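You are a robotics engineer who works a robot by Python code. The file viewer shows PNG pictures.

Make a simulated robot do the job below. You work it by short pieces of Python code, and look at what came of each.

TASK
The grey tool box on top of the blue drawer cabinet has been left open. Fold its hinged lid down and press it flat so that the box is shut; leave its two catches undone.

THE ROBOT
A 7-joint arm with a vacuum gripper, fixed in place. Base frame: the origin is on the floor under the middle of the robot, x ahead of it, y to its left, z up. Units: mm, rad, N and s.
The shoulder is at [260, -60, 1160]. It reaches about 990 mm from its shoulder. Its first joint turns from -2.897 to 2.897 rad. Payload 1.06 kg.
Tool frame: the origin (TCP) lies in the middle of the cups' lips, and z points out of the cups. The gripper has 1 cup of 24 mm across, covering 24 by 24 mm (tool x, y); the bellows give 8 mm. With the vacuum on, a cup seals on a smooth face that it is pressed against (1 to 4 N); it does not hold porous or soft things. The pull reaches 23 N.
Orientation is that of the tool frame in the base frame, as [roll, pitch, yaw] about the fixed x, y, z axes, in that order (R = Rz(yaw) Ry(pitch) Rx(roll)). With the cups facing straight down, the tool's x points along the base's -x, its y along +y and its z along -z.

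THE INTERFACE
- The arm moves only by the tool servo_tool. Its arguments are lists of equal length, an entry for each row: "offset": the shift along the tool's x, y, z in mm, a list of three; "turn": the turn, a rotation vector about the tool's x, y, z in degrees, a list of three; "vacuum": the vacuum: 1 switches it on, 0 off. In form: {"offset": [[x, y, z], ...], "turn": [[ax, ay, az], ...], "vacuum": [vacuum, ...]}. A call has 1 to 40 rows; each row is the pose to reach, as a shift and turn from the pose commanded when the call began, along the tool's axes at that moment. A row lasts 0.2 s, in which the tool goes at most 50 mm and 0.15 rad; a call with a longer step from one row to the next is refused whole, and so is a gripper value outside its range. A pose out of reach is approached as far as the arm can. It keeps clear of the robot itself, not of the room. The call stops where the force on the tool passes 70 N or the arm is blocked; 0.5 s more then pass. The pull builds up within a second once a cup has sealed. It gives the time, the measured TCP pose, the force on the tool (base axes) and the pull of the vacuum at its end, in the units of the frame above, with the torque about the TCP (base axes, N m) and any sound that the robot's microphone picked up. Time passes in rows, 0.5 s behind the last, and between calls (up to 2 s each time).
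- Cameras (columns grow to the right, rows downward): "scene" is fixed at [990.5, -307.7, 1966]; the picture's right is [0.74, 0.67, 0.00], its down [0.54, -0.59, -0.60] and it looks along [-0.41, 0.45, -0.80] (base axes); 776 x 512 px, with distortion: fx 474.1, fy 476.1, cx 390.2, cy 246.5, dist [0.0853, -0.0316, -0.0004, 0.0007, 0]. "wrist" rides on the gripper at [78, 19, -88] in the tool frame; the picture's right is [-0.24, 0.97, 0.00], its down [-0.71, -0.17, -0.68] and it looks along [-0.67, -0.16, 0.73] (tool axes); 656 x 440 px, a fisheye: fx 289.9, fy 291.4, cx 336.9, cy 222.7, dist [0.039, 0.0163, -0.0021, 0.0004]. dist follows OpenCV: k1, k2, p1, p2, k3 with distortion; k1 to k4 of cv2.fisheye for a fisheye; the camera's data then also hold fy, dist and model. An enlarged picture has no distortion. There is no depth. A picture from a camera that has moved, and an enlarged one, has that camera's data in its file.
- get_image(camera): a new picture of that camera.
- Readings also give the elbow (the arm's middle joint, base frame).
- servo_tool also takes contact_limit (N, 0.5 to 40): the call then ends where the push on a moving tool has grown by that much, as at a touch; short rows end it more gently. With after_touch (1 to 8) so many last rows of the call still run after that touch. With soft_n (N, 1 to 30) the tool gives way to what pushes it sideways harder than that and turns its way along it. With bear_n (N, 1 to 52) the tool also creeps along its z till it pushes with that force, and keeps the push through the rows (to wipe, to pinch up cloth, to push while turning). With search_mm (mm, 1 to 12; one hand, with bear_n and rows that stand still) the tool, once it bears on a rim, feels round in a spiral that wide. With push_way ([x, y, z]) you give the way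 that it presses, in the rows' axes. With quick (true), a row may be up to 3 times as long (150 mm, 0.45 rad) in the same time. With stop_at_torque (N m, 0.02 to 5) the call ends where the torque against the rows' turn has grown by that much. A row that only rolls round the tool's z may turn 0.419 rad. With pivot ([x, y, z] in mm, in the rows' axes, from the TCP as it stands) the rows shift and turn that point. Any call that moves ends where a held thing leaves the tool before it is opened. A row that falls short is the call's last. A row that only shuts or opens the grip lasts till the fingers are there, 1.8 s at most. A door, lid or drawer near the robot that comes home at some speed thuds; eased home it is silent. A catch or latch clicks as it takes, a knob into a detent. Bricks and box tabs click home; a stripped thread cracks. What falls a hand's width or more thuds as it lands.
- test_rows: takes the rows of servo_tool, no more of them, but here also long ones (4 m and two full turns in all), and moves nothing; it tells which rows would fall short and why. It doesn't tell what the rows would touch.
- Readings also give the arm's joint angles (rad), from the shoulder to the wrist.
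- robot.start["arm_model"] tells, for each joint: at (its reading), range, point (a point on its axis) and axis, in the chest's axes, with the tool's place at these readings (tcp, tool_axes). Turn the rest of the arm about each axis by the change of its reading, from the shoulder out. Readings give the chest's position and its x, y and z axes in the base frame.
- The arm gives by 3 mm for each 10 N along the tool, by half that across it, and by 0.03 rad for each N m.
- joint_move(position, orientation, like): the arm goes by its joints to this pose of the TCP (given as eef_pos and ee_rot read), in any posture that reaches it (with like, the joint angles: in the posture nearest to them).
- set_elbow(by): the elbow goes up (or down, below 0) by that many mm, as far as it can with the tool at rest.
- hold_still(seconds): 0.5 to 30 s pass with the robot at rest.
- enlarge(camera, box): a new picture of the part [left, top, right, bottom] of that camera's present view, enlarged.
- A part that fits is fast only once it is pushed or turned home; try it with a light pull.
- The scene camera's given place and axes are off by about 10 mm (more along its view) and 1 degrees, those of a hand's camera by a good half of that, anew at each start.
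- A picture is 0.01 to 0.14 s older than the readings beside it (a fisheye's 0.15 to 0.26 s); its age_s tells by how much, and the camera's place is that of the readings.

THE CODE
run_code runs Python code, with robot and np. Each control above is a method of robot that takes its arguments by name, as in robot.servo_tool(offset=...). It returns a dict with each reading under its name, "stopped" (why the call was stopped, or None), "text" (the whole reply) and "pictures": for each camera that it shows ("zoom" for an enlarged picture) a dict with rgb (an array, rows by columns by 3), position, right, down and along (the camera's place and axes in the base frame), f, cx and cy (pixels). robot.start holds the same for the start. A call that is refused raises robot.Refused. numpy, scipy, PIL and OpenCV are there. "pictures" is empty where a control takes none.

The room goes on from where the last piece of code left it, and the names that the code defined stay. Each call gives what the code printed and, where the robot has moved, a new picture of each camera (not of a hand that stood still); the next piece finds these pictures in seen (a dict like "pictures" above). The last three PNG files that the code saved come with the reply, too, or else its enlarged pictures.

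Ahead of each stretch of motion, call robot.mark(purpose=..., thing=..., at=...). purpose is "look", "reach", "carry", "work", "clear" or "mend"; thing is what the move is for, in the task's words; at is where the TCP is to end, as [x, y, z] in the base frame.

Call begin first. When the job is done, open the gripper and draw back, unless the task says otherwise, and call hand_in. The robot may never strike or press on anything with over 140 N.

Request:
begin()

```text
The code runs in /workdir/runs/start0.
clock: 0.0
eef_pos: [361.7, 328.4, 1458.3]
ee_rot: [3.14, 0.001, -3.139]
contact_force: [0.6, -0.4, 0.1]
ft_torque: [-0.03, 0.0, 0.03]
pull: 0.0
joint angles: [-1.412, -0.012, 0.072, 1.464, 0.0, 1.688, 1.482]
elbow: [264.5, -27.2, 1573.1]
chest position: [260.9, 0.6, 1158.3]
chest axes: [[1.0, 0.0, -0.0008], [0.0, 1.0, -0.0002], [0.0008, 0.0002, 1.0]]
at 0 s; pictures: scene, wrist
```

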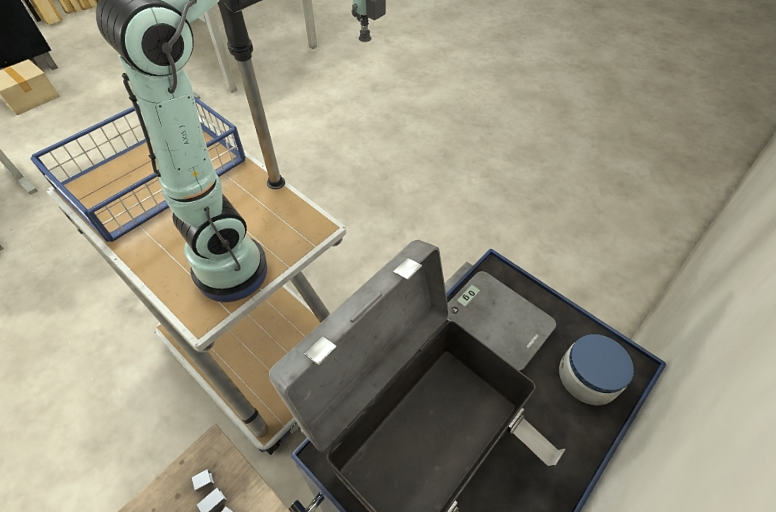

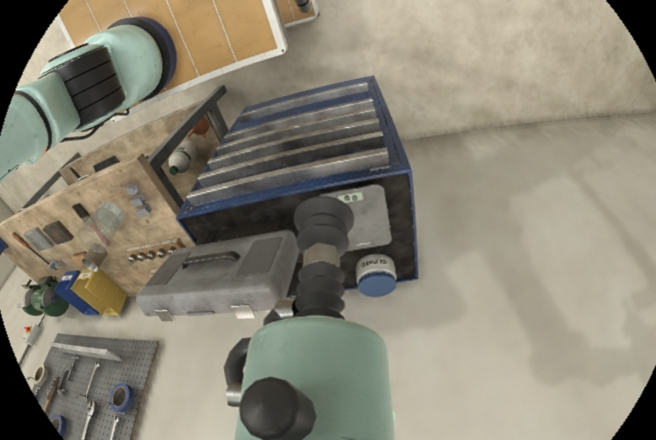

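```python
import json
s=robot.start
for k,v in s.items():
    if k=='pictures':
        for c,p in v.items():
            print(c,{a:(b if a!='rgb' else b.shape) for a,b in p.items()})
    else: print(k,v)
from PIL import Image
for c,p in s['pictures'].items():
    im=Image.fromarray(p['rgb']); im.resize((im.width*2,im.height*2),Image.LANCZOS).save(c+'0.png')
```

```text
stopped None
text clock: 0.0
eef_pos: [361.7, 328.4, 1458.3]
ee_rot: [3.14, 0.001, -3.139]
contact_force: [0.6, -0.4, 0.1]
ft_torque: [-0.03, 0.0, 0.03]
pull: 0.0
joint angles: [-1.412, -0.012, 0.072, 1.464, 0.0, 1.688, 1.482]
elbow: [264.5, -27.2, 1573.1]
chest position: [260.9, 0.6, 1158.3]
chest axes: [[1.0, 0.0, -0.0008], [0.0, 1.0, -0.0002], [0.0008, 0.0002, 1.0]]
clock 0.0
eef_pos [361.7, 328.4, 1458.3]
ee_rot [3.14, 0.001, -3.139]
contact_force [0.6, -0.4, 0.1]
ft_torque [-0.03, 0.0, 0.03]
pull 0.0
joint angles [-1.412, -0.012, 0.072, 1.464, 0.0, 1.688, 1.482]
elbow [264.5, -27.2, 1573.1]
chest position [260.9, 0.6, 1158.3]
chest axes [[1.0, 0.0, -0.0008], [0.0, 1.0, -0.0002], [0.0008, 0.0002, 1.0]]
scene {'position': array([ 990.5, -307.7, 1966. ]), 'right': array([0.741 , 0.6715, 0.    ]), 'down': array([ 0.5352, -0.5905, -0.604 ]), 'along': array([-0.4056,  0.4476, -0.797 ]), 'f': 474.1, 'cx': 390.2, 'cy': 246.5, 'fy': 476.1, 'dist': array([ 0.0853, -0.0316, -0.0004,  0.0007,  0.    ]), 'model': 'radial', 'age_s': 0.109, 'rgb': (512, 776, 3)}
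wrist {'position': array([ 286.5,  343.1, 1545.1]), 'right': array([ 2.360e-01,  9.717e-01, -2.000e-04]), 'down': array([ 0.7091, -0.172 ,  0.6837]), 'along': array([ 0.6644, -0.1615, -0.7297]), 'f': 289.9, 'cx': 336.9, 'cy': 222.7, 'fy': 291.4, 'dist': array([ 0.039 ,  0.0163, -0.0021,  0.0004]), 'model': 'fisheye', 'age_s': 0.207, 'rgb': (440, 656, 3)}
arm_model {'at': [-1.41127, -0.01204, 0.07156, 1.46363, 0.0007, 1.68843, 1.48178], 'range': [[-2.86234, 2.86234], [-1.46608, 2.05949], [-2.56563, 2.56563], [0.03491, 2.56563], [-2.86234, 2.86234], [-2.00713, 2.00713], [-3.00197, 3.00197]], 'point': [[-0.8, -60.2, -149.5], [-0.9, -60.3, 0.5], [-1.2, -61.8, 124.5], [1.5, -25.9, 414.4], [11.2, 85.5, 467.6], [100.7, 326.0, 497.3], [100.8, 326.2, 427.3]], 'axis': [[0.0008, 0.0002, -1.0], [-0.9873, 0.1589, -0.0007], [-0.0027, -0.0121, 0.9999], [-0.9961, 0.0878, -0.0016], [0.087, 0.9891, 0.1191], [-0.9961, 0.0878, -0.001], [0.0011, 0.0016, -1.0]], 'slides': [False, False, False, False, False, False, False], 'tcp': [101.0, 326.4, 299.3], 'tool_axes': [[-1.0, -0.0012, -0.0011], [-0.0012, 1.0, 0.0016], [0.0011, 0.0016, -1.0]]}
at 0 s; pictures: scene0.png, wrist0.png
```

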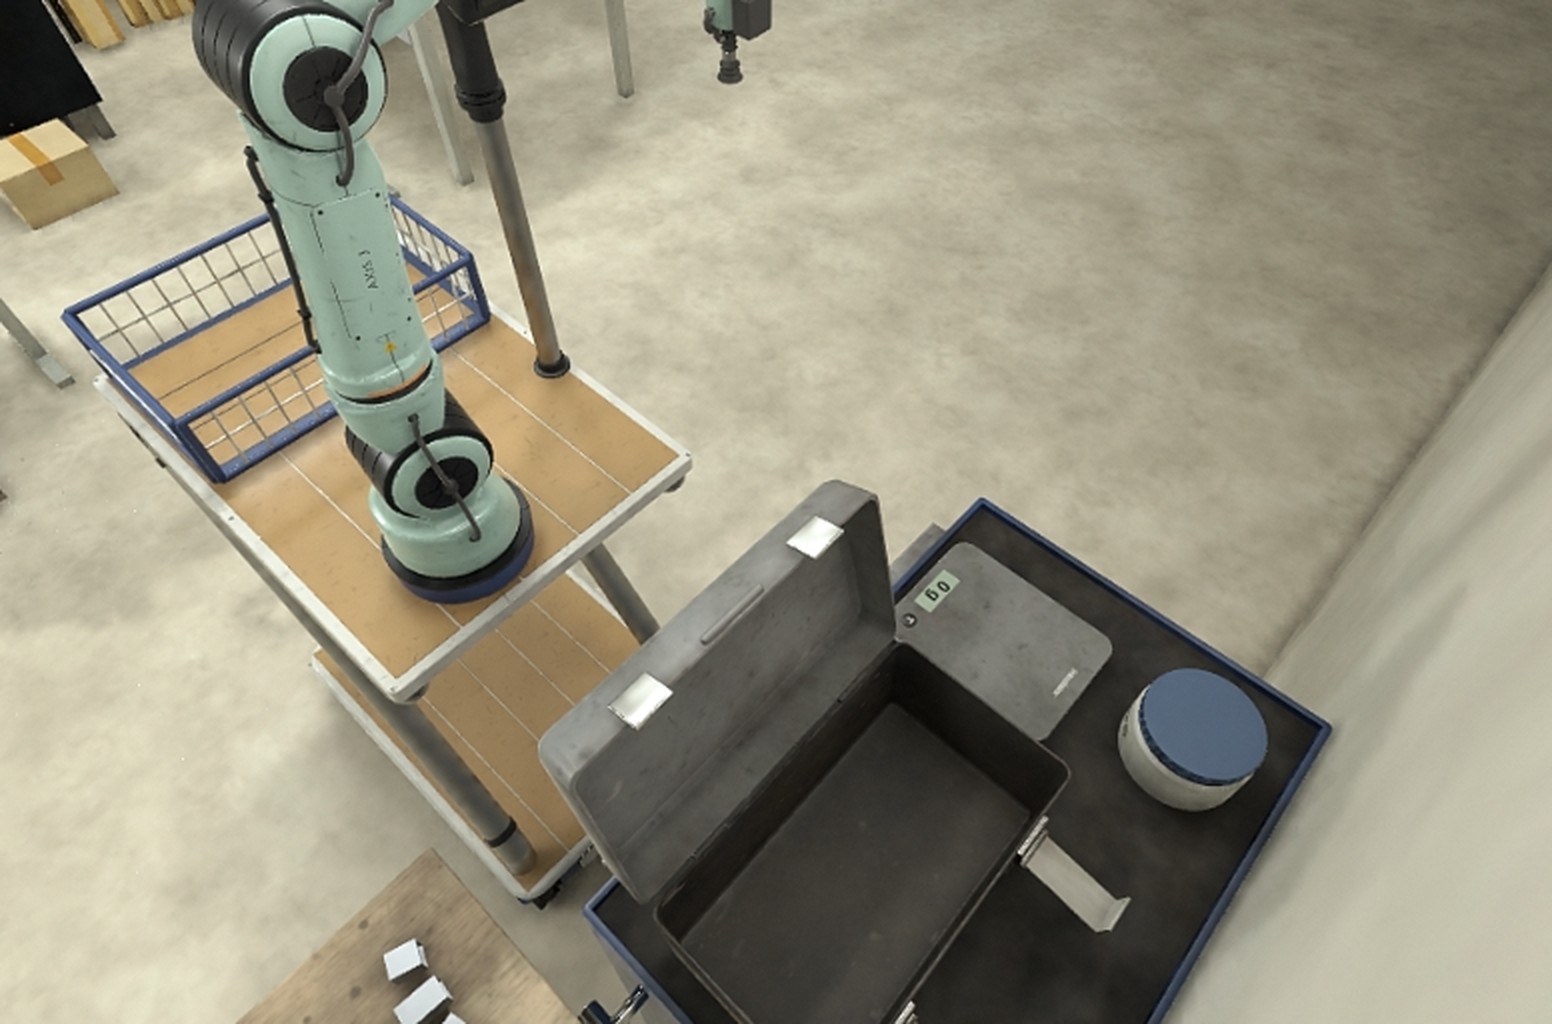

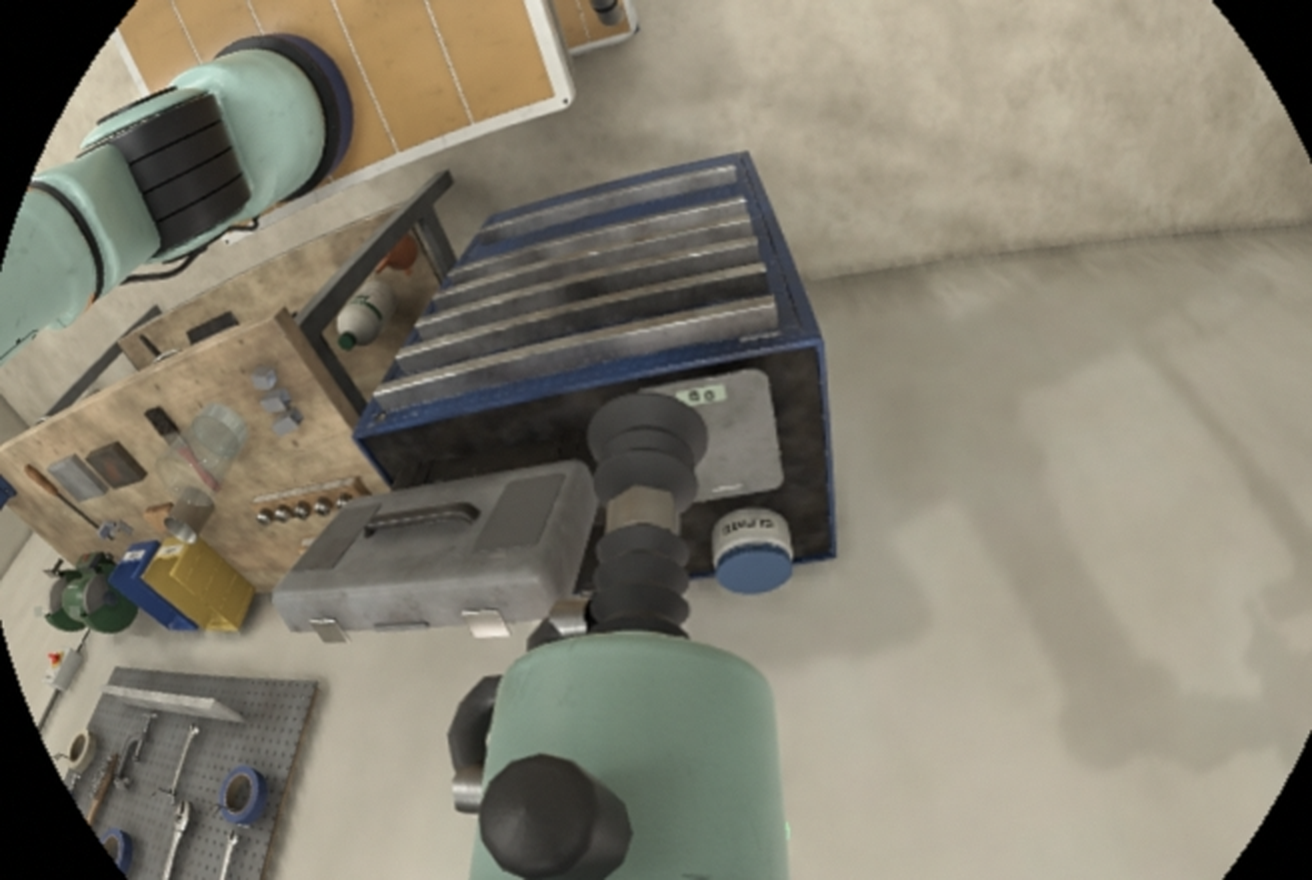

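```python
Z={}
def zoom(cam,box,name):
    r=robot.enlarge(camera=cam,box=box); p=r['pictures']['zoom']; Z[name]=p
    Image.fromarray(p['rgb']).save(name+'.png')
    print(name,{a:(b if a!='rgb' else b.shape) for a,b in p.items()})
    return p
zoom('scene',[250,220,570,512],'s1')
zoom('wrist',[125,200,315,340],'w1')
zoom('wrist',[160,150,440,320],'w2')
```

```text
s1 {'position': array([ 990.5, -307.7, 1966. ]), 'right': array([0.741 , 0.6715, 0.    ]), 'down': array([ 0.5352, -0.5905, -0.604 ]), 'along': array([-0.4056,  0.4476, -0.797 ]), 'f': 853.4, 'cx': 353.3, 'cy': 47.4, 'age_s': 0.109, 'rgb': (513, 776, 3)}
w1 {'position': array([ 286.5,  343.1, 1545.1]), 'right': array([ 2.360e-01,  9.717e-01, -2.000e-04]), 'down': array([ 0.7091, -0.172 ,  0.6837]), 'along': array([ 0.6644, -0.1615, -0.7297]), 'f': 779.3, 'cx': 715.0, 'cy': 167.0, 'age_s': 0.207, 'rgb': (656, 656, 3)}
w2 {'position': array([ 286.5,  343.1, 1545.1]), 'right': array([ 2.360e-01,  9.717e-01, -2.000e-04]), 'down': array([ 0.7091, -0.172 ,  0.6837]), 'along': array([ 0.6644, -0.1615, -0.7297]), 'f': 600.0, 'cx': 426.4, 'cy': 296.9, 'age_s': 0.207, 'rgb': (656, 656, 3)}
at 0 s; pictures: s1.png, w1.png, w2.png
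```

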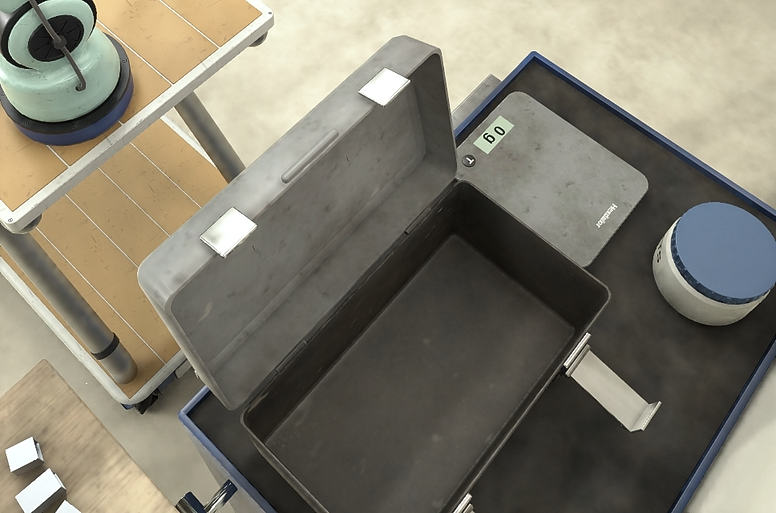

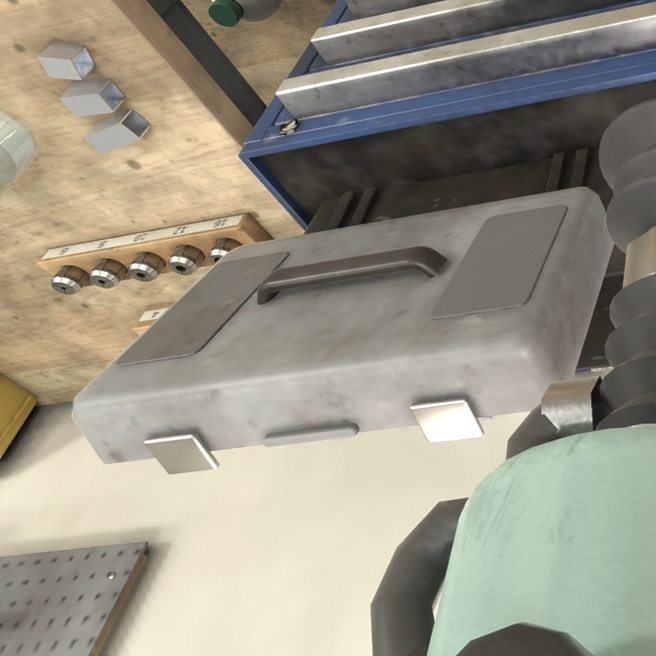

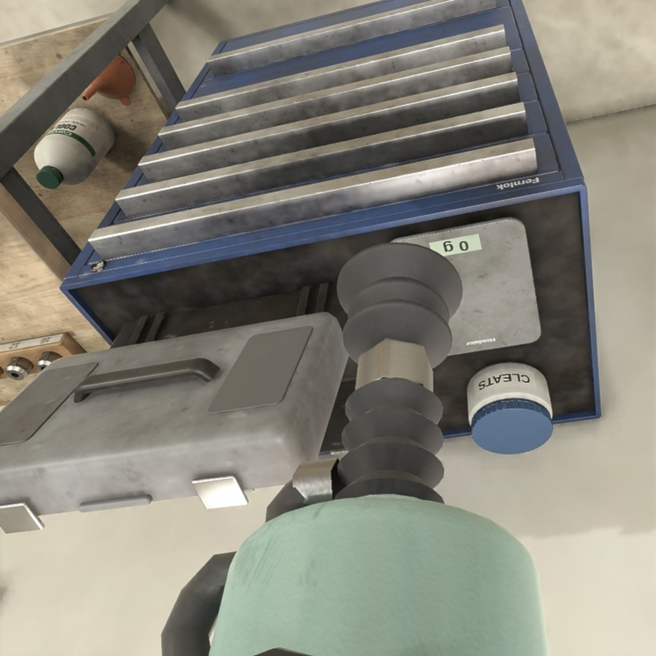

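```python
zoom('scene',[370,230,520,330],'s2')
zoom('scene',[255,320,405,470],'s3')
zoom('scene',[430,350,680,512],'s4')
```

```text
s2 {'position': array([ 990.5, -307.7, 1966. ]), 'right': array([0.741 , 0.6715, 0.    ]), 'down': array([ 0.5352, -0.5905, -0.604 ]), 'along': array([-0.4056,  0.4476, -0.797 ]), 'f': 2446.6, 'cx': 107.3, 'cy': 84.9, 'age_s': 0.109, 'rgb': (513, 776, 3)}
s3 {'position': array([ 990.5, -307.7, 1966. ]), 'right': array([0.741 , 0.6715, 0.    ]), 'down': array([ 0.5352, -0.5905, -0.604 ]), 'along': array([-0.4056,  0.4476, -0.797 ]), 'f': 1662.7, 'cx': 597.2, 'cy': -254.9, 'age_s': 0.109, 'rgb': (513, 776, 3)}
s4 {'position': array([ 990.5, -307.7, 1966. ]), 'right': array([0.741 , 0.6715, 0.    ]), 'down': array([ 0.5352, -0.5905, -0.604 ]), 'along': array([-0.4056,  0.4476, -0.797 ]), 'f': 1517.3, 'cx': -124.4, 'cy': -317.6, 'age_s': 0.109, 'rgb': (513, 776, 3)}
at 0 s; pictures: s2.png, s3.png, s4.png
```

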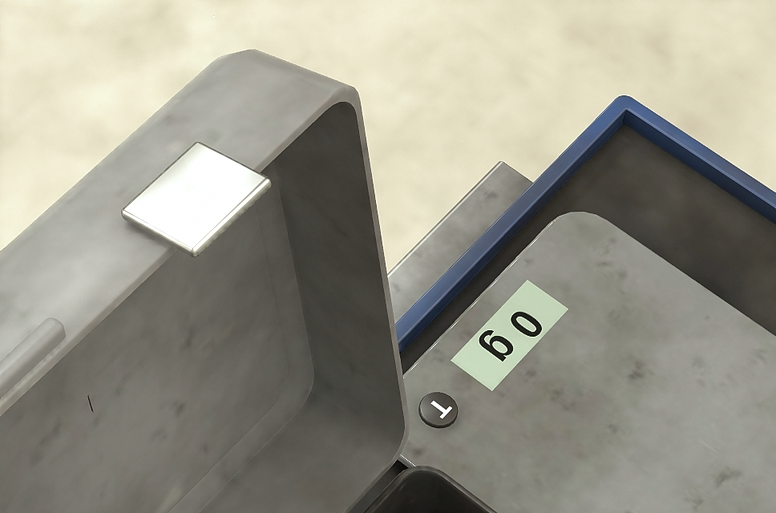

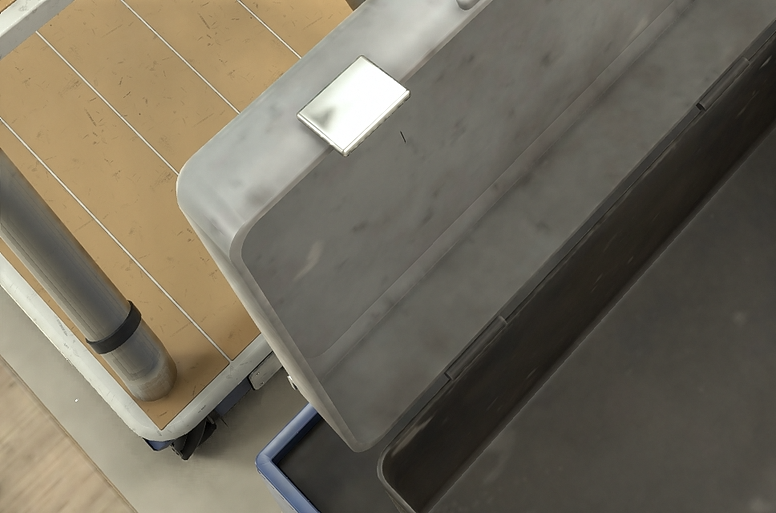

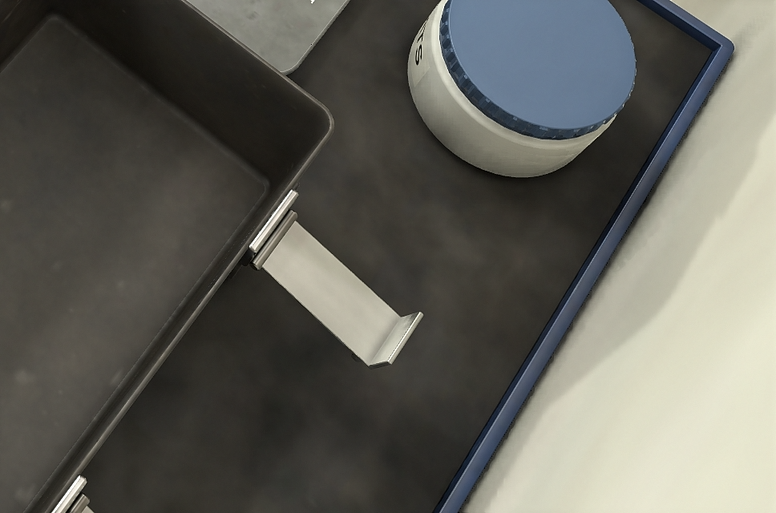

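```python
np.set_printoptions(precision=1,suppress=True)
def ray(p,uv):
    d=p['along']+p['right']*(uv[0]-p['cx'])/p['f']+p['down']*(uv[1]-p['cy'])/p.get('fy',p['f'])
    return np.array(p['position'],float),d/np.linalg.norm(d)
def tri(*obs):
    A=np.zeros((3,3));b=np.zeros(3);rs=[]
    for n,uv in obs:
        o,d=ray(Z[n],uv);M=np.eye(3)-np.outer(d,d);A+=M;b+=M@o;rs.append((o,d))
    x=np.linalg.solve(A,b)
    return x,[round(float(np.linalg.norm(np.cross(x-o,d))),1) for o,d in rs]
def onz(n,uv,z):
    o,d=ray(Z[n],uv);return o+d*(z-o[2])/d[2]
pts={
'kR_out_top':[('s2',(198,142)),('w1',(465,400))],
'kR_in_top':[('s2',(122,212)),('w1',(411,405))],
'kR_out_bot':[('s2',(271,182)),('w1',(483,435))],
'kR_in_bot':[('s2',(194,254)),('w1',(430,442))],
'kL_in_top':[('s3',(361,56)),('w1',(193,434))],
'kL_out_top':[('s3',(297,116)),('w1',(145,441))],
'kL_in_bot':[('s3',(410,93)),('w1',(218,467))],
'kL_out_bot':[('s3',(345,154)),('w1',(170,474))],
'cab_FL':[('s2',(624,96)),('w2',(586,184))],
'cab_FR':[('s3',(256,461)),('w2',(61,288))],
'cab_BL':[('s4',(734,45)),('w2',(601,417))],
'disp1':[('s2',(528,280)),('w2',(479,233))],
'disp2':[('s2',(568,309)),('w2',(482,250))],
}
for k,o in pts.items(): print(k,*tri(*o))
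```

```text
kR_out_top [ 683.9   80.2 1283.3] [2.1, 2.1]
kR_in_top [ 683.5   41.8 1281.8] [2.3, 2.3]
kR_out_bot [ 716.    79.7 1290.7] [1.8, 1.8]
kR_in_bot [ 716.1   40.9 1290.7] [2.2, 2.2]
kL_in_top [ 683.9 -123.7 1281.4] [3.1, 3.1]
kL_out_top [ 684.5 -162.7 1281.5] [3.1, 3.1]
kL_in_bot [ 716.3 -123.8 1289.5] [2.8, 2.8]
kL_out_bot [ 716.4 -162.7 1290.3] [2.6, 2.6]
cab_FL [683.6 427.7 967.9] [2.8, 2.8]
cab_FR [ 684.3 -251.5  963.7] [5.3, 5.3]
cab_BL [1142.3  426.3  963.3] [2.4, 2.4]
disp1 [716.1 299.6 976.4] [3.1, 3.1]
disp2 [740.4 298.4 978.2] [3.5, 3.5]
at 0 s; pictures: none, as the robot has not moved
```

```python
def proj(p,X):
    X=np.atleast_2d(X)-p['position'];z=X@p['along']
    return np.c_[p['cx']+p['f']*(X@p['right'])/z,p['cy']+p.get('fy',p['f'])*(X@p['down'])/z]
for z in (1060,1080,1100,1120):
    print(z,[onz(n,uv,z) for n,uv in [('s2',(470,495)),('s4',(250,52)),('s4',(320,102)),('s4',(315,160)),('s4',(100,455)),('s3',(395,500)),('s1',(310,500)),('s3',(400,435)),('s3',(600,222)),('s2',(380,495))]])
p=zoom('scene',[335,0,405,50],'s5');print(proj(p,[361.7,328.4,1458.3]))
zoom('wrist',[190,215,310,270],'w3')
zoom('wrist',[130,240,230,330],'w4')
```

```text
1060 [array([ 782.7,  144.3, 1060. ]), array([ 901.8,  142.8, 1060. ]), array([ 952.4,  144.3, 1060. ]), array([ 969.8,  111. , 1060. ]), array([ 971.2, -105.7, 1060. ]), array([ 776.8, -225. , 1060. ]), array([ 861.3, -226.3, 1060. ]), array([ 755.8, -201.4, 1060. ]), array([ 756.3,  -46.8, 1060. ]), array([ 755.2,  119.4, 1060. ])]
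1080 [array([ 787.3,  134.4, 1080. ]), array([ 903.8,  132.9, 1080. ]), array([ 953.2,  134.3, 1080. ]), array([ 970.3,  101.8, 1080. ]), array([ 971.7, -110.2, 1080. ]), array([ 781.5, -226.8, 1080. ]), array([ 864.1, -228.1, 1080. ]), array([ 761. , -203.7, 1080. ]), array([ 761.4,  -52.6, 1080. ]), array([ 760.4,  110. , 1080. ])]
1100 [array([ 791.9,  124.4, 1100. ]), array([ 905.8,  122.9, 1100. ]), array([ 954.1,  124.4, 1100. ]), array([ 970.7,   92.5, 1100. ]), array([ 972.1, -114.6, 1100. ]), array([ 786.2, -228.6, 1100. ]), array([ 867. , -229.9, 1100. ]), array([ 766.1, -206.1, 1100. ]), array([ 766.6,  -58.4, 1100. ]), array([ 765.6,  100.6, 1100. ])]
1120 [array([ 796.4,  114.4, 1120. ]), array([ 907.7,  113. , 1120. ]), array([ 954.9,  114.4, 1120. ]), array([ 971.2,   83.3, 1120. ]), array([ 972.5, -119.1, 1120. ]), array([ 790.9, -230.4, 1120. ]), array([ 869.8, -231.7, 1120. ]), array([ 771.3, -208.4, 1120. ]), array([ 771.8,  -64.1, 1120. ]), array([ 770.8,   91.1, 1120. ])]
s5 {'position': array([ 990.5, -307.7, 1966. ]), 'right': array([0.7, 0.7, 0. ]), 'down': array([ 0.5, -0.6, -0.6]), 'along': array([-0.4,  0.4, -0.8]), 'f': 5101.2, 'cx': 603.0, 'cy': 2587.9, 'age_s': 0.109, 'rgb': (513, 776, 3)}
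[[393.4 397.6]]
w3 {'position': array([ 286.5,  343.1, 1545.1]), 'right': array([ 0.2,  1. , -0. ]), 'down': array([ 0.7, -0.2,  0.7]), 'along': array([ 0.7, -0.2, -0.7]), 'f': 1426.9, 'cx': 788.5, 'cy': 222.0, 'age_s': 0.207, 'rgb': (656, 656, 3)}
w4 {'position': array([ 286.5,  343.1, 1545.1]), 'right': array([ 0.2,  1. , -0. ]), 'down': array([ 0.7, -0.2,  0.7]), 'along': array([ 0.7, -0.2, -0.7]), 'f': 1326.4, 'cx': 1166.1, 'cy': -14.1, 'age_s': 0.207, 'rgb': (656, 656, 3)}
at 0 s; pictures: s5.png, w3.png, w4.png
```

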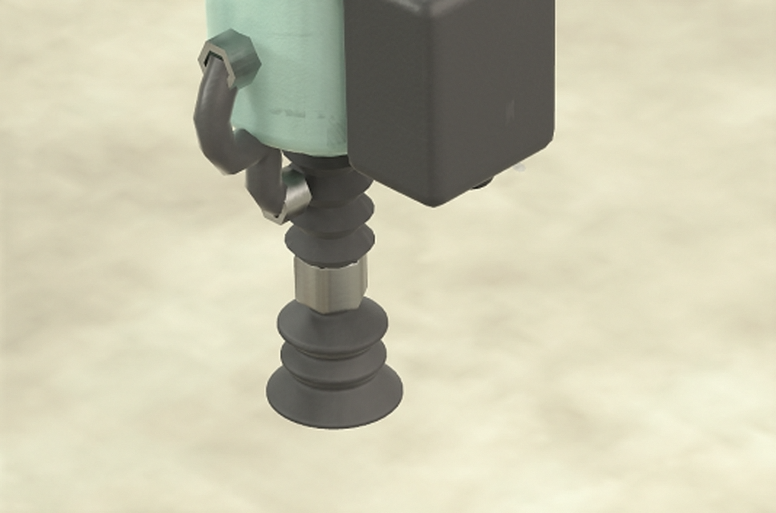

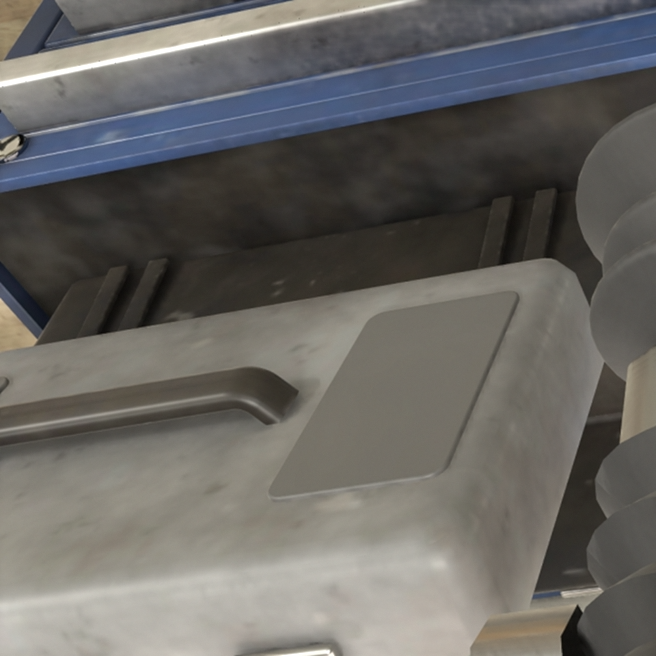

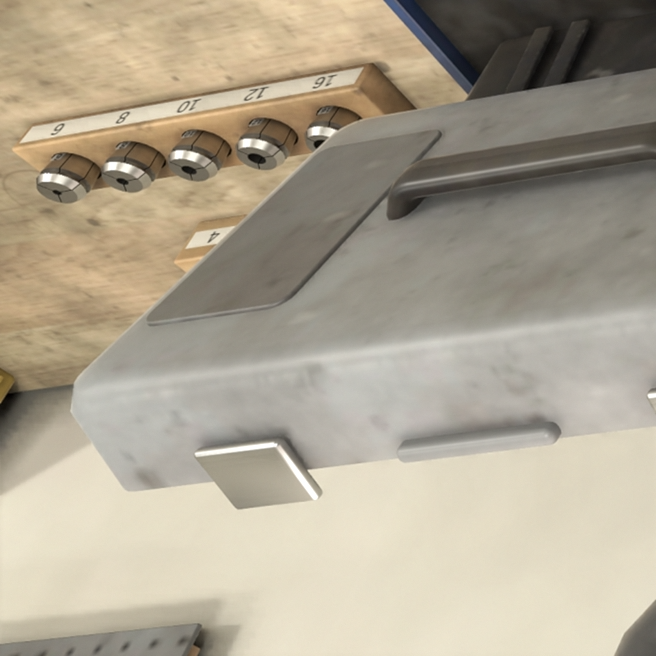

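```python
zoom('scene',[410,290,500,360],'s6')
zoom('scene',[295,415,385,490],'s7')
p=zoom('wrist',[280,180,370,270],'w5');print(proj(p,[361.7,328.4,1458.3]))
```

```text
s6 {'position': array([ 990.5, -307.7, 1966. ]), 'right': array([0.7, 0.7, 0. ]), 'down': array([ 0.5, -0.6, -0.6]), 'along': array([-0.4,  0.4, -0.8]), 'f': 3504.1, 'cx': -88.3, 'cy': -318.4, 'age_s': 0.109, 'rgb': (513, 776, 3)}
s7 {'position': array([ 990.5, -307.7, 1966. ]), 'right': array([0.7, 0.7, 0. ]), 'down': array([ 0.5, -0.6, -0.6]), 'along': array([-0.4,  0.4, -0.8]), 'f': 3366.5, 'cx': 740.3, 'cy': -1177.1, 'age_s': 0.109, 'rgb': (513, 776, 3)}
w5 {'position': array([ 286.5,  343.1, 1545.1]), 'right': array([ 0.2,  1. , -0. ]), 'down': array([ 0.7, -0.2,  0.7]), 'along': array([ 0.7, -0.2, -0.7]), 'f': 2076.8, 'cx': 415.5, 'cy': 311.2, 'age_s': 0.207, 'rgb': (656, 656, 3)}
[[478.  248.5]]
at 0 s; pictures: s6.png, s7.png, w5.png
```

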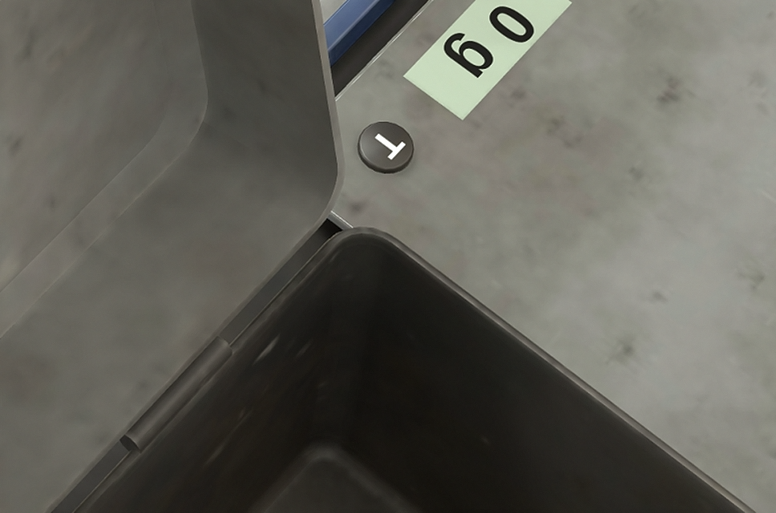

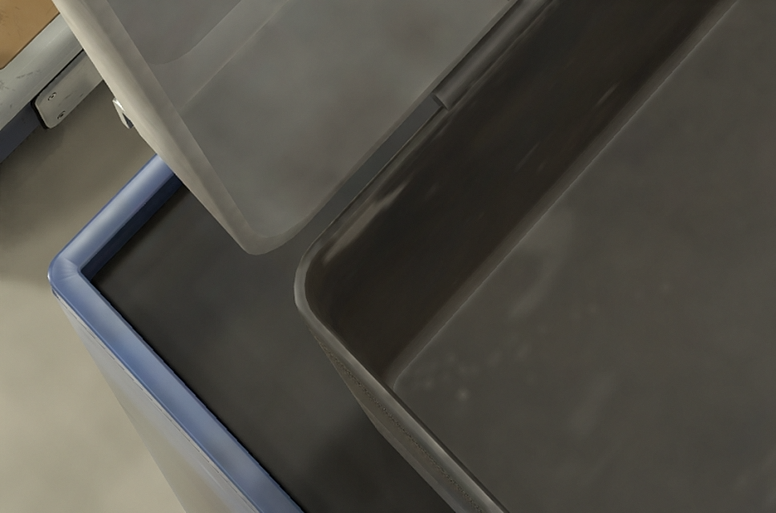

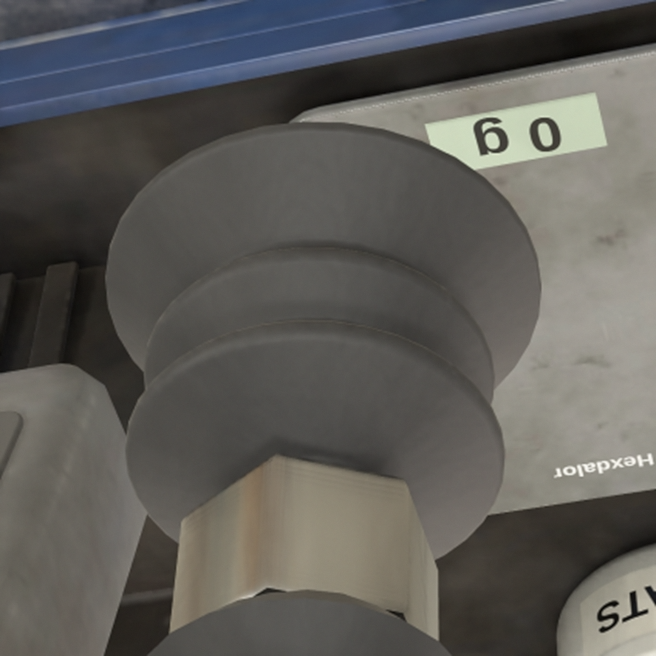

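```python
zoom('scene',[160,160,370,360],'s8')
zoom('wrist',[90,0,330,130],'w6')
zoom('scene',[150,0,420,200],'s9')
```

```text
s8 {'position': array([ 990.5, -307.7, 1966. ]), 'right': array([0.7, 0.7, 0. ]), 'down': array([ 0.5, -0.6, -0.6]), 'along': array([-0.4,  0.4, -0.8]), 'f': 1226.3, 'cx': 706.7, 'cy': 222.0, 'age_s': 0.109, 'rgb': (513, 776, 3)}
w6 {'position': array([ 286.5,  343.1, 1545.1]), 'right': array([ 0.2,  1. , -0. ]), 'down': array([ 0.7, -0.2,  0.7]), 'along': array([ 0.7, -0.2, -0.7]), 'f': 485.2, 'cx': 667.7, 'cy': 707.0, 'age_s': 0.207, 'rgb': (656, 656, 3)}
s9 {'position': array([ 990.5, -307.7, 1966. ]), 'right': array([0.7, 0.7, 0. ]), 'down': array([ 0.5, -0.6, -0.6]), 'along': array([-0.4,  0.4, -0.8]), 'f': 1247.2, 'cx': 658.9, 'cy': 632.4, 'age_s': 0.109, 'rgb': (513, 776, 3)}
at 0 s; pictures: s8.png, w6.png, s9.png
```

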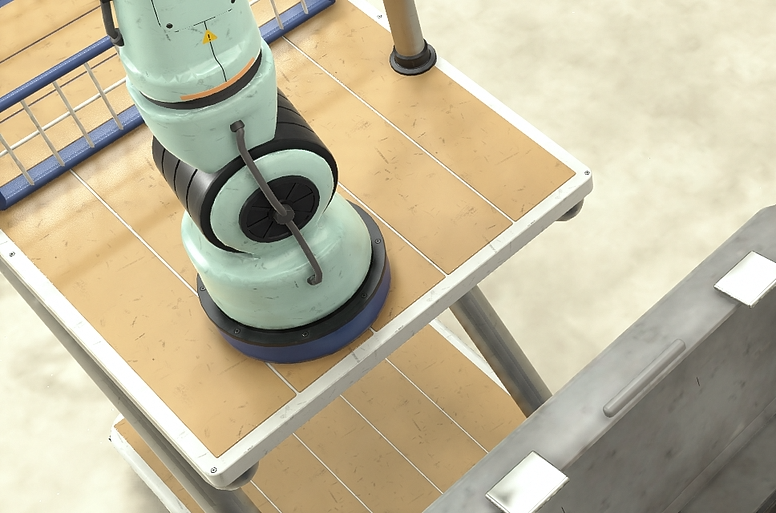

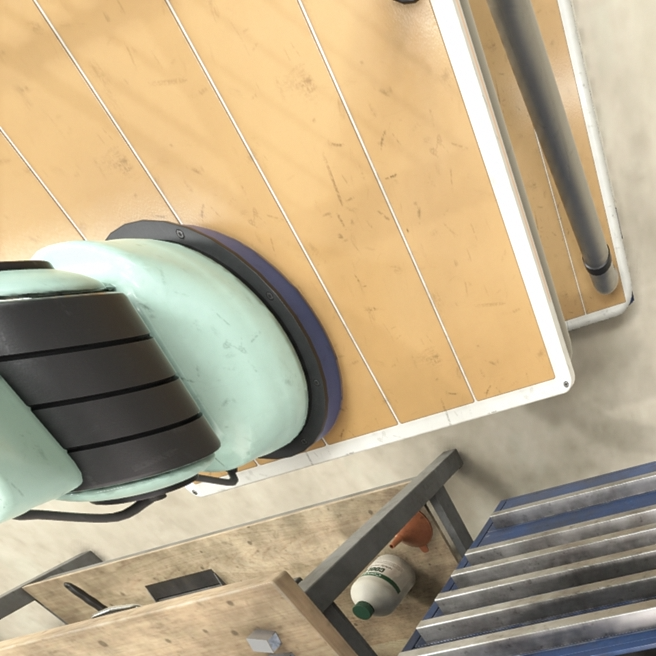

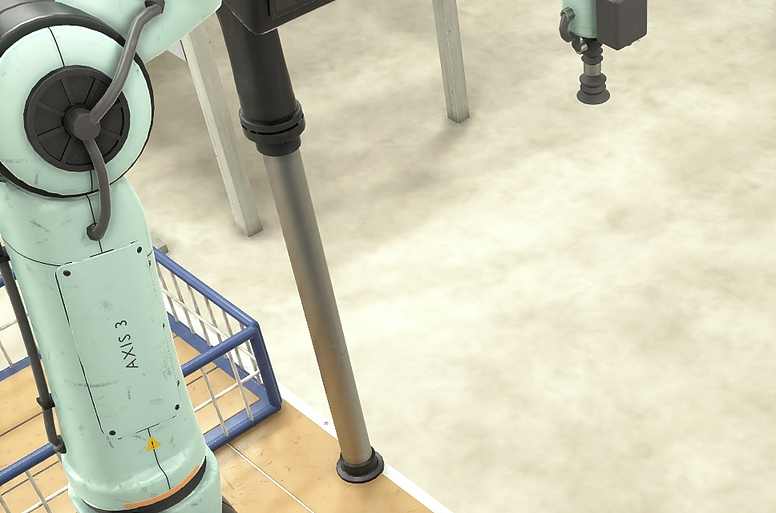

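```python
from scipy.optimize import least_squares
from scipy.spatial.transform import Rotation as Rot
TCP0=np.array(s['eef_pos']);R0=Rot.from_euler('xyz',s['ee_rot']).as_matrix()
TOOLR={n:R0 for n in Z if n[0]=='w'}
def cam(n,c):
    p=dict(Z[n])
    if n[0]=='s': dp=c[0:3];dR=Rot.from_rotvec(c[3:6]).as_matrix()
    else: dp=TOOLR[n]@c[6:9];dR=Rot.from_rotvec(TOOLR[n]@c[9:12]).as_matrix()
    p['position']=p['position']+dp
    for k in('right','down','along'):p[k]=dR@p[k]
    return p
pts['kL_in_top']=[('s3',(361,56)),('w4',(279,441))]
pts['kL_out_top']=[('s3',(297,116)),('w4',(195,453))]
pts['kL_in_bot']=[('s3',(410,93)),('w4',(319,500))]
pts['kL_out_bot']=[('s3',(345,154)),('w4',(238,509))]
pts['disp1']=[('s2',(528,280)),('w5',(597,93))]
pts['disp2']=[('s2',(568,309)),('w5',(607,145))]
pts['disp3']=[('s2',(451,360)),('w5',(425,124))]
pts['cartL']=[('s8',(587,173)),('w6',(566,384))]
pts['cartR']=[('s8',(213,470)),('w6',(195,492))]
pts['ln1']=[('s8',(516,221)),('w6',(475,402))]
pts['ln2']=[('s8',(447,274)),('w6',(399,423))]
names=list(pts)
# box params: xh,yc,zh,psi,theta,W,D,e(offset of back wall from hinge)
def boxpt(b,u,v,n,th=0):
    xh,yc,zh,psi=b[:4]
    q=np.array([u*np.cos(th)-n*np.sin(th),v,u*np.sin(th)+n*np.cos(th)])
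    return np.array([xh,yc,zh])+Rot.from_euler('z',psi).apply(q)
edges=[ # view, uv, part, edge
('s6',(420,252),0,'L'),('s6',(745,503),0,'L'),('s4',(230,36),0,'L'),('s4',(315,98),0,'L'),
('s4',(320,153),0,'F'),('s4',(200,312),0,'F'),('s4',(110,432),0,'F'),
('s7',(330,345),0,'R'),('s7',(480,503),0,'R'),
('s7',(340,213),0,'B'),('s7',(420,128),0,'B'),('s6',(310,258),0,'B'),('s6',(100,482),0,'B'),
('s2',(364,125),1,'L'),('s2',(386,265),1,'L'),('s6',(334,100),1,'L'),
('s2',(310,112),1,'F'),('s2',(100,318),1,'F'),('s3',(280,194),1,'F'),('s3',(450,37),1,'F'),
('s3',(245,287),1,'R'),('s7',(205,190),1,'R'),
('s7',(330,202),1,'B'),('s6',(290,258),1,'B'),
]
def edgeline(b,part,e):
    th=b[4]*part;W,D,e0=b[5:8]
    a={'L':((e0,W),(D,W)),'R':((e0,-W),(D,-W)),'F':((D,-W),(D,W)),'B':((e0,-W),(e0,W))}[e]
    return [boxpt(b,u,v,0,th) for u,v in a]
def res(x):
    c=x[:12];b=x[12:20];P=x[20:].reshape(-1,3);r=[]
    C={n:cam(n,c) for n in Z}
    r+=list(c[0:3]/8)+list(c[3:6]/0.012)+list(c[6:9]/5)+list(c[9:12]/0.007)
    for X,k in zip(P,names):
        for n,uv in pts[k]:
            sg=0.003 if k.startswith('cab') else 0.0012
            r+=list((proj(C[n],X)[0]-uv)/C[n]['f']/sg)
    r+=list((proj(C['s5'],TCP0)[0]-(335,392))/6)
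    r+=list((proj(C['w5'],TCP0)[0]-(324,270))/15)
    for n,uv,part,e in edges:
        A,B=edgeline(b,part,e);o,d=ray(C[n],uv);N=np.cross(A-o,B-o);r.append(N@d/np.linalg.norm(N)/0.0012)
    G=dict(zip(names,P))
    ks=[k for k in names if k[0]=='k']
    ey=Rot.from_euler('z',b[3]).apply([0,1,0])
    r.append((np.mean([G[k] for k in ks],0)-b[:3])@ey/0.7)
    for a,bb,sg in [('cartL','cartR',1),('ln1','ln2',1),('cab_FL','cab_FR',2),('cab_FL','cab_BL',2),('kR_out_top','kL_out_top',1),('kR_out_bot','kL_out_bot',1)]:
        r.append((G[a][2]-G[bb][2])/sg)
    r.append((G['cartL'][0]-G['cartR'][0])/1.5)
    return np.array(r)
x0=np.r_[np.zeros(12),[752,-41,1062,0,1.82,185,218,3],np.concatenate([tri(*pts[k])[0] for k in names])]
sol=least_squares(res,x0,x_scale='jac');x=sol.x;cc=x[:12];bx=x[12:20]
np.set_printoptions(precision=3,suppress=True)
print(sol.cost,cc,bx,np.degrees(bx[4]))
cov=np.linalg.inv(sol.jac.T@sol.jac);print(np.sqrt(np.diag(cov))[12:20])
for k,X in zip(names,x[20:].reshape(-1,3)):print(k,X.round(1))
print(sol.fun.round(1))
```

```text
8.840644921642792 [ 2.284  6.894  2.629  0.002 -0.01   0.001  1.768  9.235 -2.612  0.002
 -0.    -0.003] [ 766.326  -34.454 1074.21     0.001    1.825  182.611  213.904    2.644] 104.57525224587387
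[4.047 3.242 5.268 0.004 0.008 1.697 2.231 0.684]
kR_out_top [ 691.    87.5 1282.4]
kR_in_top [ 690.5   48.9 1281.2]
kR_out_bot [ 723.1   87.1 1290.4]
kR_in_bot [ 723.3   48.1 1290.4]
kL_in_top [ 690.9 -117.  1281.5]
kL_out_top [ 691.1 -156.4 1282.1]
kL_in_bot [ 723.7 -117.6 1291. ]
kL_out_bot [ 723.2 -156.4 1290.9]
cab_FL [691.4 441.1 959.5]
cab_FR [ 692.3 -245.4  959.7]
cab_BL [1154.3  440.2  959.2]
disp1 [724.7 310.4 970.5]
disp2 [748.4 309.9 970.3]
disp3 [724.2 249.4 970.5]
cartL [355.8 227.4 961.9]
cartR [ 355.1 -235.4  961.9]
ln1 [348.4 130.7 965. ]
ln2 [347.1  42.  964.8]
[ 0.3  0.9  0.3  0.2 -0.8  0.   0.4  1.8 -0.5  0.3 -0.  -0.5 -0.1  0.1
  0.1 -0.1 -0.1  0.   0.1  0.  -0.3 -0.1  0.1  0.3  0.1 -0.  -0.1 -0.
  0.7  0.  -0.4 -0.1 -0.1 -0.1  0.   0.2  0.   0.  -0.  -0.  -0.5  0.1
  0.4 -0.1 -0.  -0.  -0.   0.   0.3  0.2 -0.2 -0.2 -0.1 -0.1  0.   0.2
  0.2 -0.1 -0.1 -0.1 -0.   0.   0.   0.  -0.1  0.   0.1  0.   0.4  0.
 -0.2 -0.2  0.6  0.2 -0.2  0.1 -1.   0.3  0.4  0.   0.1 -0.3 -0.1  0.1
  0.2 -0.3  0.2 -0.2 -0.8 -0.   1.1  0.1  0.6 -0.1 -0.5 -0.7 -0.4 -0.
  0.   0.  -0.   0.1  0.3  0.1 -1.5  0.7 -0.2  0.7 -0.9 -0.1  0.1 -0.2
  0.   0.   0.2 -0.1  0.1  0.3 -0.5  0.4]
at 0 s; pictures: none, as the robot has not moved
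```

```python
def onlid(n,uv,H,th,b=None,c=None):
    b=bx if b is None else b;c=cc if c is None else c
    o,d=ray(cam(n,c),uv);O=boxpt(b,0,0,0,th)
    M=np.array([boxpt(b,*e,th)-O for e in np.eye(3)])
    o=M@(o-O);d=M@d
    return o+d*(H-o[2])/d[2]
for H in (45,50,55,60):
    print(H,[onlid(n,uv,H,bx[4])[:2].round(0) for n,uv in [('w3',(521,289)),('w3',(444,474)),('w3',(266,500)),('w3',(372,313)),('w4',(443,128)),('w4',(280,304)),('w4',(141,324)),('w4',(322,145))]])
AM=s['arm_model'];CP=np.array(s['chest position']);CA=np.array(s['chest axes']).T
q_at=np.array(AM['at']);RNG=np.array(AM['range']);JP=np.array(AM['point']);JA=np.array(AM['axis']);JA/=np.linalg.norm(JA,axis=1)[:,None]
def fk(q):
    R=np.eye(3);t=np.zeros(3);ps=[]
    for i in range(7):
        ps.append(CP+CA@(R@JP[i]+t))
        Ri=Rot.from_rotvec(JA[i]*(q[i]-q_at[i])).as_matrix()
        t=t+R@(JP[i]-Ri@JP[i]);R=R@Ri
    return CP+CA@(R@np.array(AM['tcp'])+t),CA@R@np.array(AM['tool_axes']).T,np.array(ps)
def ik(p,R,q0,w=0.5):
    def f(q):
        a,b,_=fk(q);return np.r_[a-p,300*Rot.from_matrix(b@R.T).as_rotvec(),w*(q-q0)]
    r=least_squares(f,np.clip(q0,RNG[:,0]+1e-3,RNG[:,1]-1e-3),bounds=(RNG[:,0],RNG[:,1]))
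    return r.x,np.linalg.norm(r.fun[:3]),np.degrees(np.linalg.norm(r.fun[3:6])/300)
RD=np.diag([-1.,1,-1])
def Rtool(th,roll=0):
    return Rot.from_euler('y',-th).as_matrix()@RD@Rot.from_euler('z',roll).as_matrix()
qn=np.array([-0.6,0.2,0,2.4,0.5,-1.4,0])
for u in (60,90,120,150,175):
  for v in (125,145):
    for tilt in (0,10,20):
        p=boxpt(bx,u,v,55,bx[4]);R=Rtool(bx[4]-np.radians(tilt))
        q,e,ea=ik(p,R,qn);print(u,v,tilt,p.round(0),round(np.linalg.norm(p-198*R[:,2]-[260,-60,1160])),q.round(2),round(e,1),round(ea,1))
```

```text
45 [array([ 27., 156.]), array([161., 157.]), array([160.,  82.]), array([25., 81.]), array([  25., -112.]), array([ 160., -111.]), array([ 159., -184.]), array([  21., -188.])]
50 [array([ 36., 159.]), array([168., 160.]), array([167.,  87.]), array([34., 86.]), array([  34., -103.]), array([ 167., -103.]), array([ 166., -175.]), array([  30., -179.])]
55 [array([ 45., 163.]), array([175., 164.]), array([174.,  92.]), array([44., 91.]), array([ 44., -95.]), array([174., -95.]), array([ 173., -165.]), array([  40., -169.])]
60 [array([ 54., 167.]), array([182., 168.]), array([181.,  98.]), array([53., 96.]), array([ 53., -87.]), array([181., -86.]), array([ 180., -156.]), array([  49., -160.])]
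60 125 0 [ 698.   91. 1118.] 303 [-0.7   0.75  0.03  2.45  0.73 -1.88  0.02] 0.0 0.0
60 125 10 [ 698.   91. 1118.] 290 [-0.69  0.63  0.05  2.49  0.73 -1.65 -0.04] 0.0 0.0
60 125 20 [ 698.   91. 1118.] 285 [-0.68  0.5   0.06  2.5   0.75 -1.39 -0.12] 0.0 0.0
60 145 0 [ 698.  111. 1118.] 313 [-0.73  0.74  0.04  2.41  0.76 -1.86 -0.01] 0.0 0.0
60 145 10 [ 698.  111. 1118.] 300 [-0.72  0.63  0.06  2.45  0.77 -1.63 -0.07] 0.0 0.0
60 145 20 [ 698.  111. 1118.] 296 [-0.71  0.51  0.07  2.46  0.79 -1.38 -0.15] 0.0 0.0
90 125 0 [ 690.   91. 1147.] 289 [-0.71  0.65  0.03  2.49  0.73 -1.83 -0.02] 0.0 0.0
90 125 10 [ 690.   91. 1147.] 279 [-0.71  0.52  0.05  2.51  0.75 -1.59 -0.09] 0.0 0.0
90 125 20 [ 690.   91. 1147.] 278 [-0.7   0.39  0.06  2.51  0.78 -1.32 -0.18] 0.0 0.0
90 145 0 [ 690.  111. 1147.] 300 [-0.74  0.65  0.05  2.45  0.77 -1.81 -0.05] 0.0 0.0
90 145 10 [ 690.  111. 1147.] 290 [-0.74  0.52  0.07  2.47  0.79 -1.57 -0.13] 0.0 0.0
90 145 20 [ 690.  111. 1147.] 289 [-0.72  0.4   0.07  2.47  0.83 -1.31 -0.22] 0.0 0.0
120 125 0 [ 683.   91. 1177.] 278 [-0.73  0.54  0.04  2.52  0.74 -1.77 -0.07] 0.0 0.0
120 125 10 [ 683.   91. 1177.] 271 [-0.72  0.41  0.05  2.53  0.77 -1.52 -0.15] 0.0 0.0
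120 125 20 [ 683.   91. 1177.] 274 [-0.71  0.28  0.06  2.52  0.81 -1.25 -0.26] 0.0 0.0
120 145 0 [ 683.  111. 1177.] 289 [-0.76  0.54  0.05  2.48  0.78 -1.76 -0.11] 0.0 0.0
120 145 10 [ 683.  111. 1177.] 283 [-0.75  0.42  0.07  2.49  0.81 -1.51 -0.19] 0.0 0.0
120 145 20 [ 683.  111. 1177.] 285 [-0.73  0.3   0.08  2.48  0.86 -1.24 -0.29] 0.0 0.0
150 125 0 [ 675.   90. 1206.] 270 [-0.74  0.43  0.04  2.54  0.75 -1.71 -0.14] 0.0 0.0
150 125 10 [ 675.   90. 1206.] 266 [-0.73  0.3   0.06  2.54  0.79 -1.45 -0.23] 0.0 0.0
150 125 20 [ 675.   90. 1206.] 273 [-0.71  0.17  0.07  2.51  0.86 -1.17 -0.35] 0.0 0.0
150 145 0 [ 675.  110. 1206.] 281 [-0.77  0.43  0.06  2.5   0.79 -1.7  -0.17] 0.0 0.0
150 145 10 [ 675.  110. 1206.] 278 [-0.75  0.31  0.08  2.5   0.83 -1.44 -0.26] 0.0 0.0
150 145 20 [ 675.  110. 1206.] 284 [-0.73  0.19  0.09  2.47  0.91 -1.18 -0.38] 0.0 0.0
175 125 0 [ 669.   90. 1230.] 265 [-0.74  0.33  0.05  2.55  0.76 -1.65 -0.2 ] 0.0 0.0
175 125 10 [ 669.   90. 1230.] 265 [-0.73  0.2   0.07  2.54  0.81 -1.38 -0.3 ] 0.0 0.0
175 125 20 [ 669.   90. 1230.] 275 [-0.7   0.09  0.08  2.5   0.9  -1.11 -0.43] 0.0 0.0
175 145 0 [ 669.  110. 1230.] 277 [-0.77  0.34  0.07  2.51  0.8  -1.64 -0.23] 0.0 0.0
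175 145 10 [ 669.  110. 1230.] 277 [-0.75  0.22  0.09  2.5   0.86 -1.38 -0.33] 0.0 0.0
175 145 20 [ 669.  110. 1230.] 286 [-0.73  0.11  0.1   2.46  0.95 -1.12 -0.47] 0.0 0.0
at 0 s; pictures: none, as the robot has not moved
```

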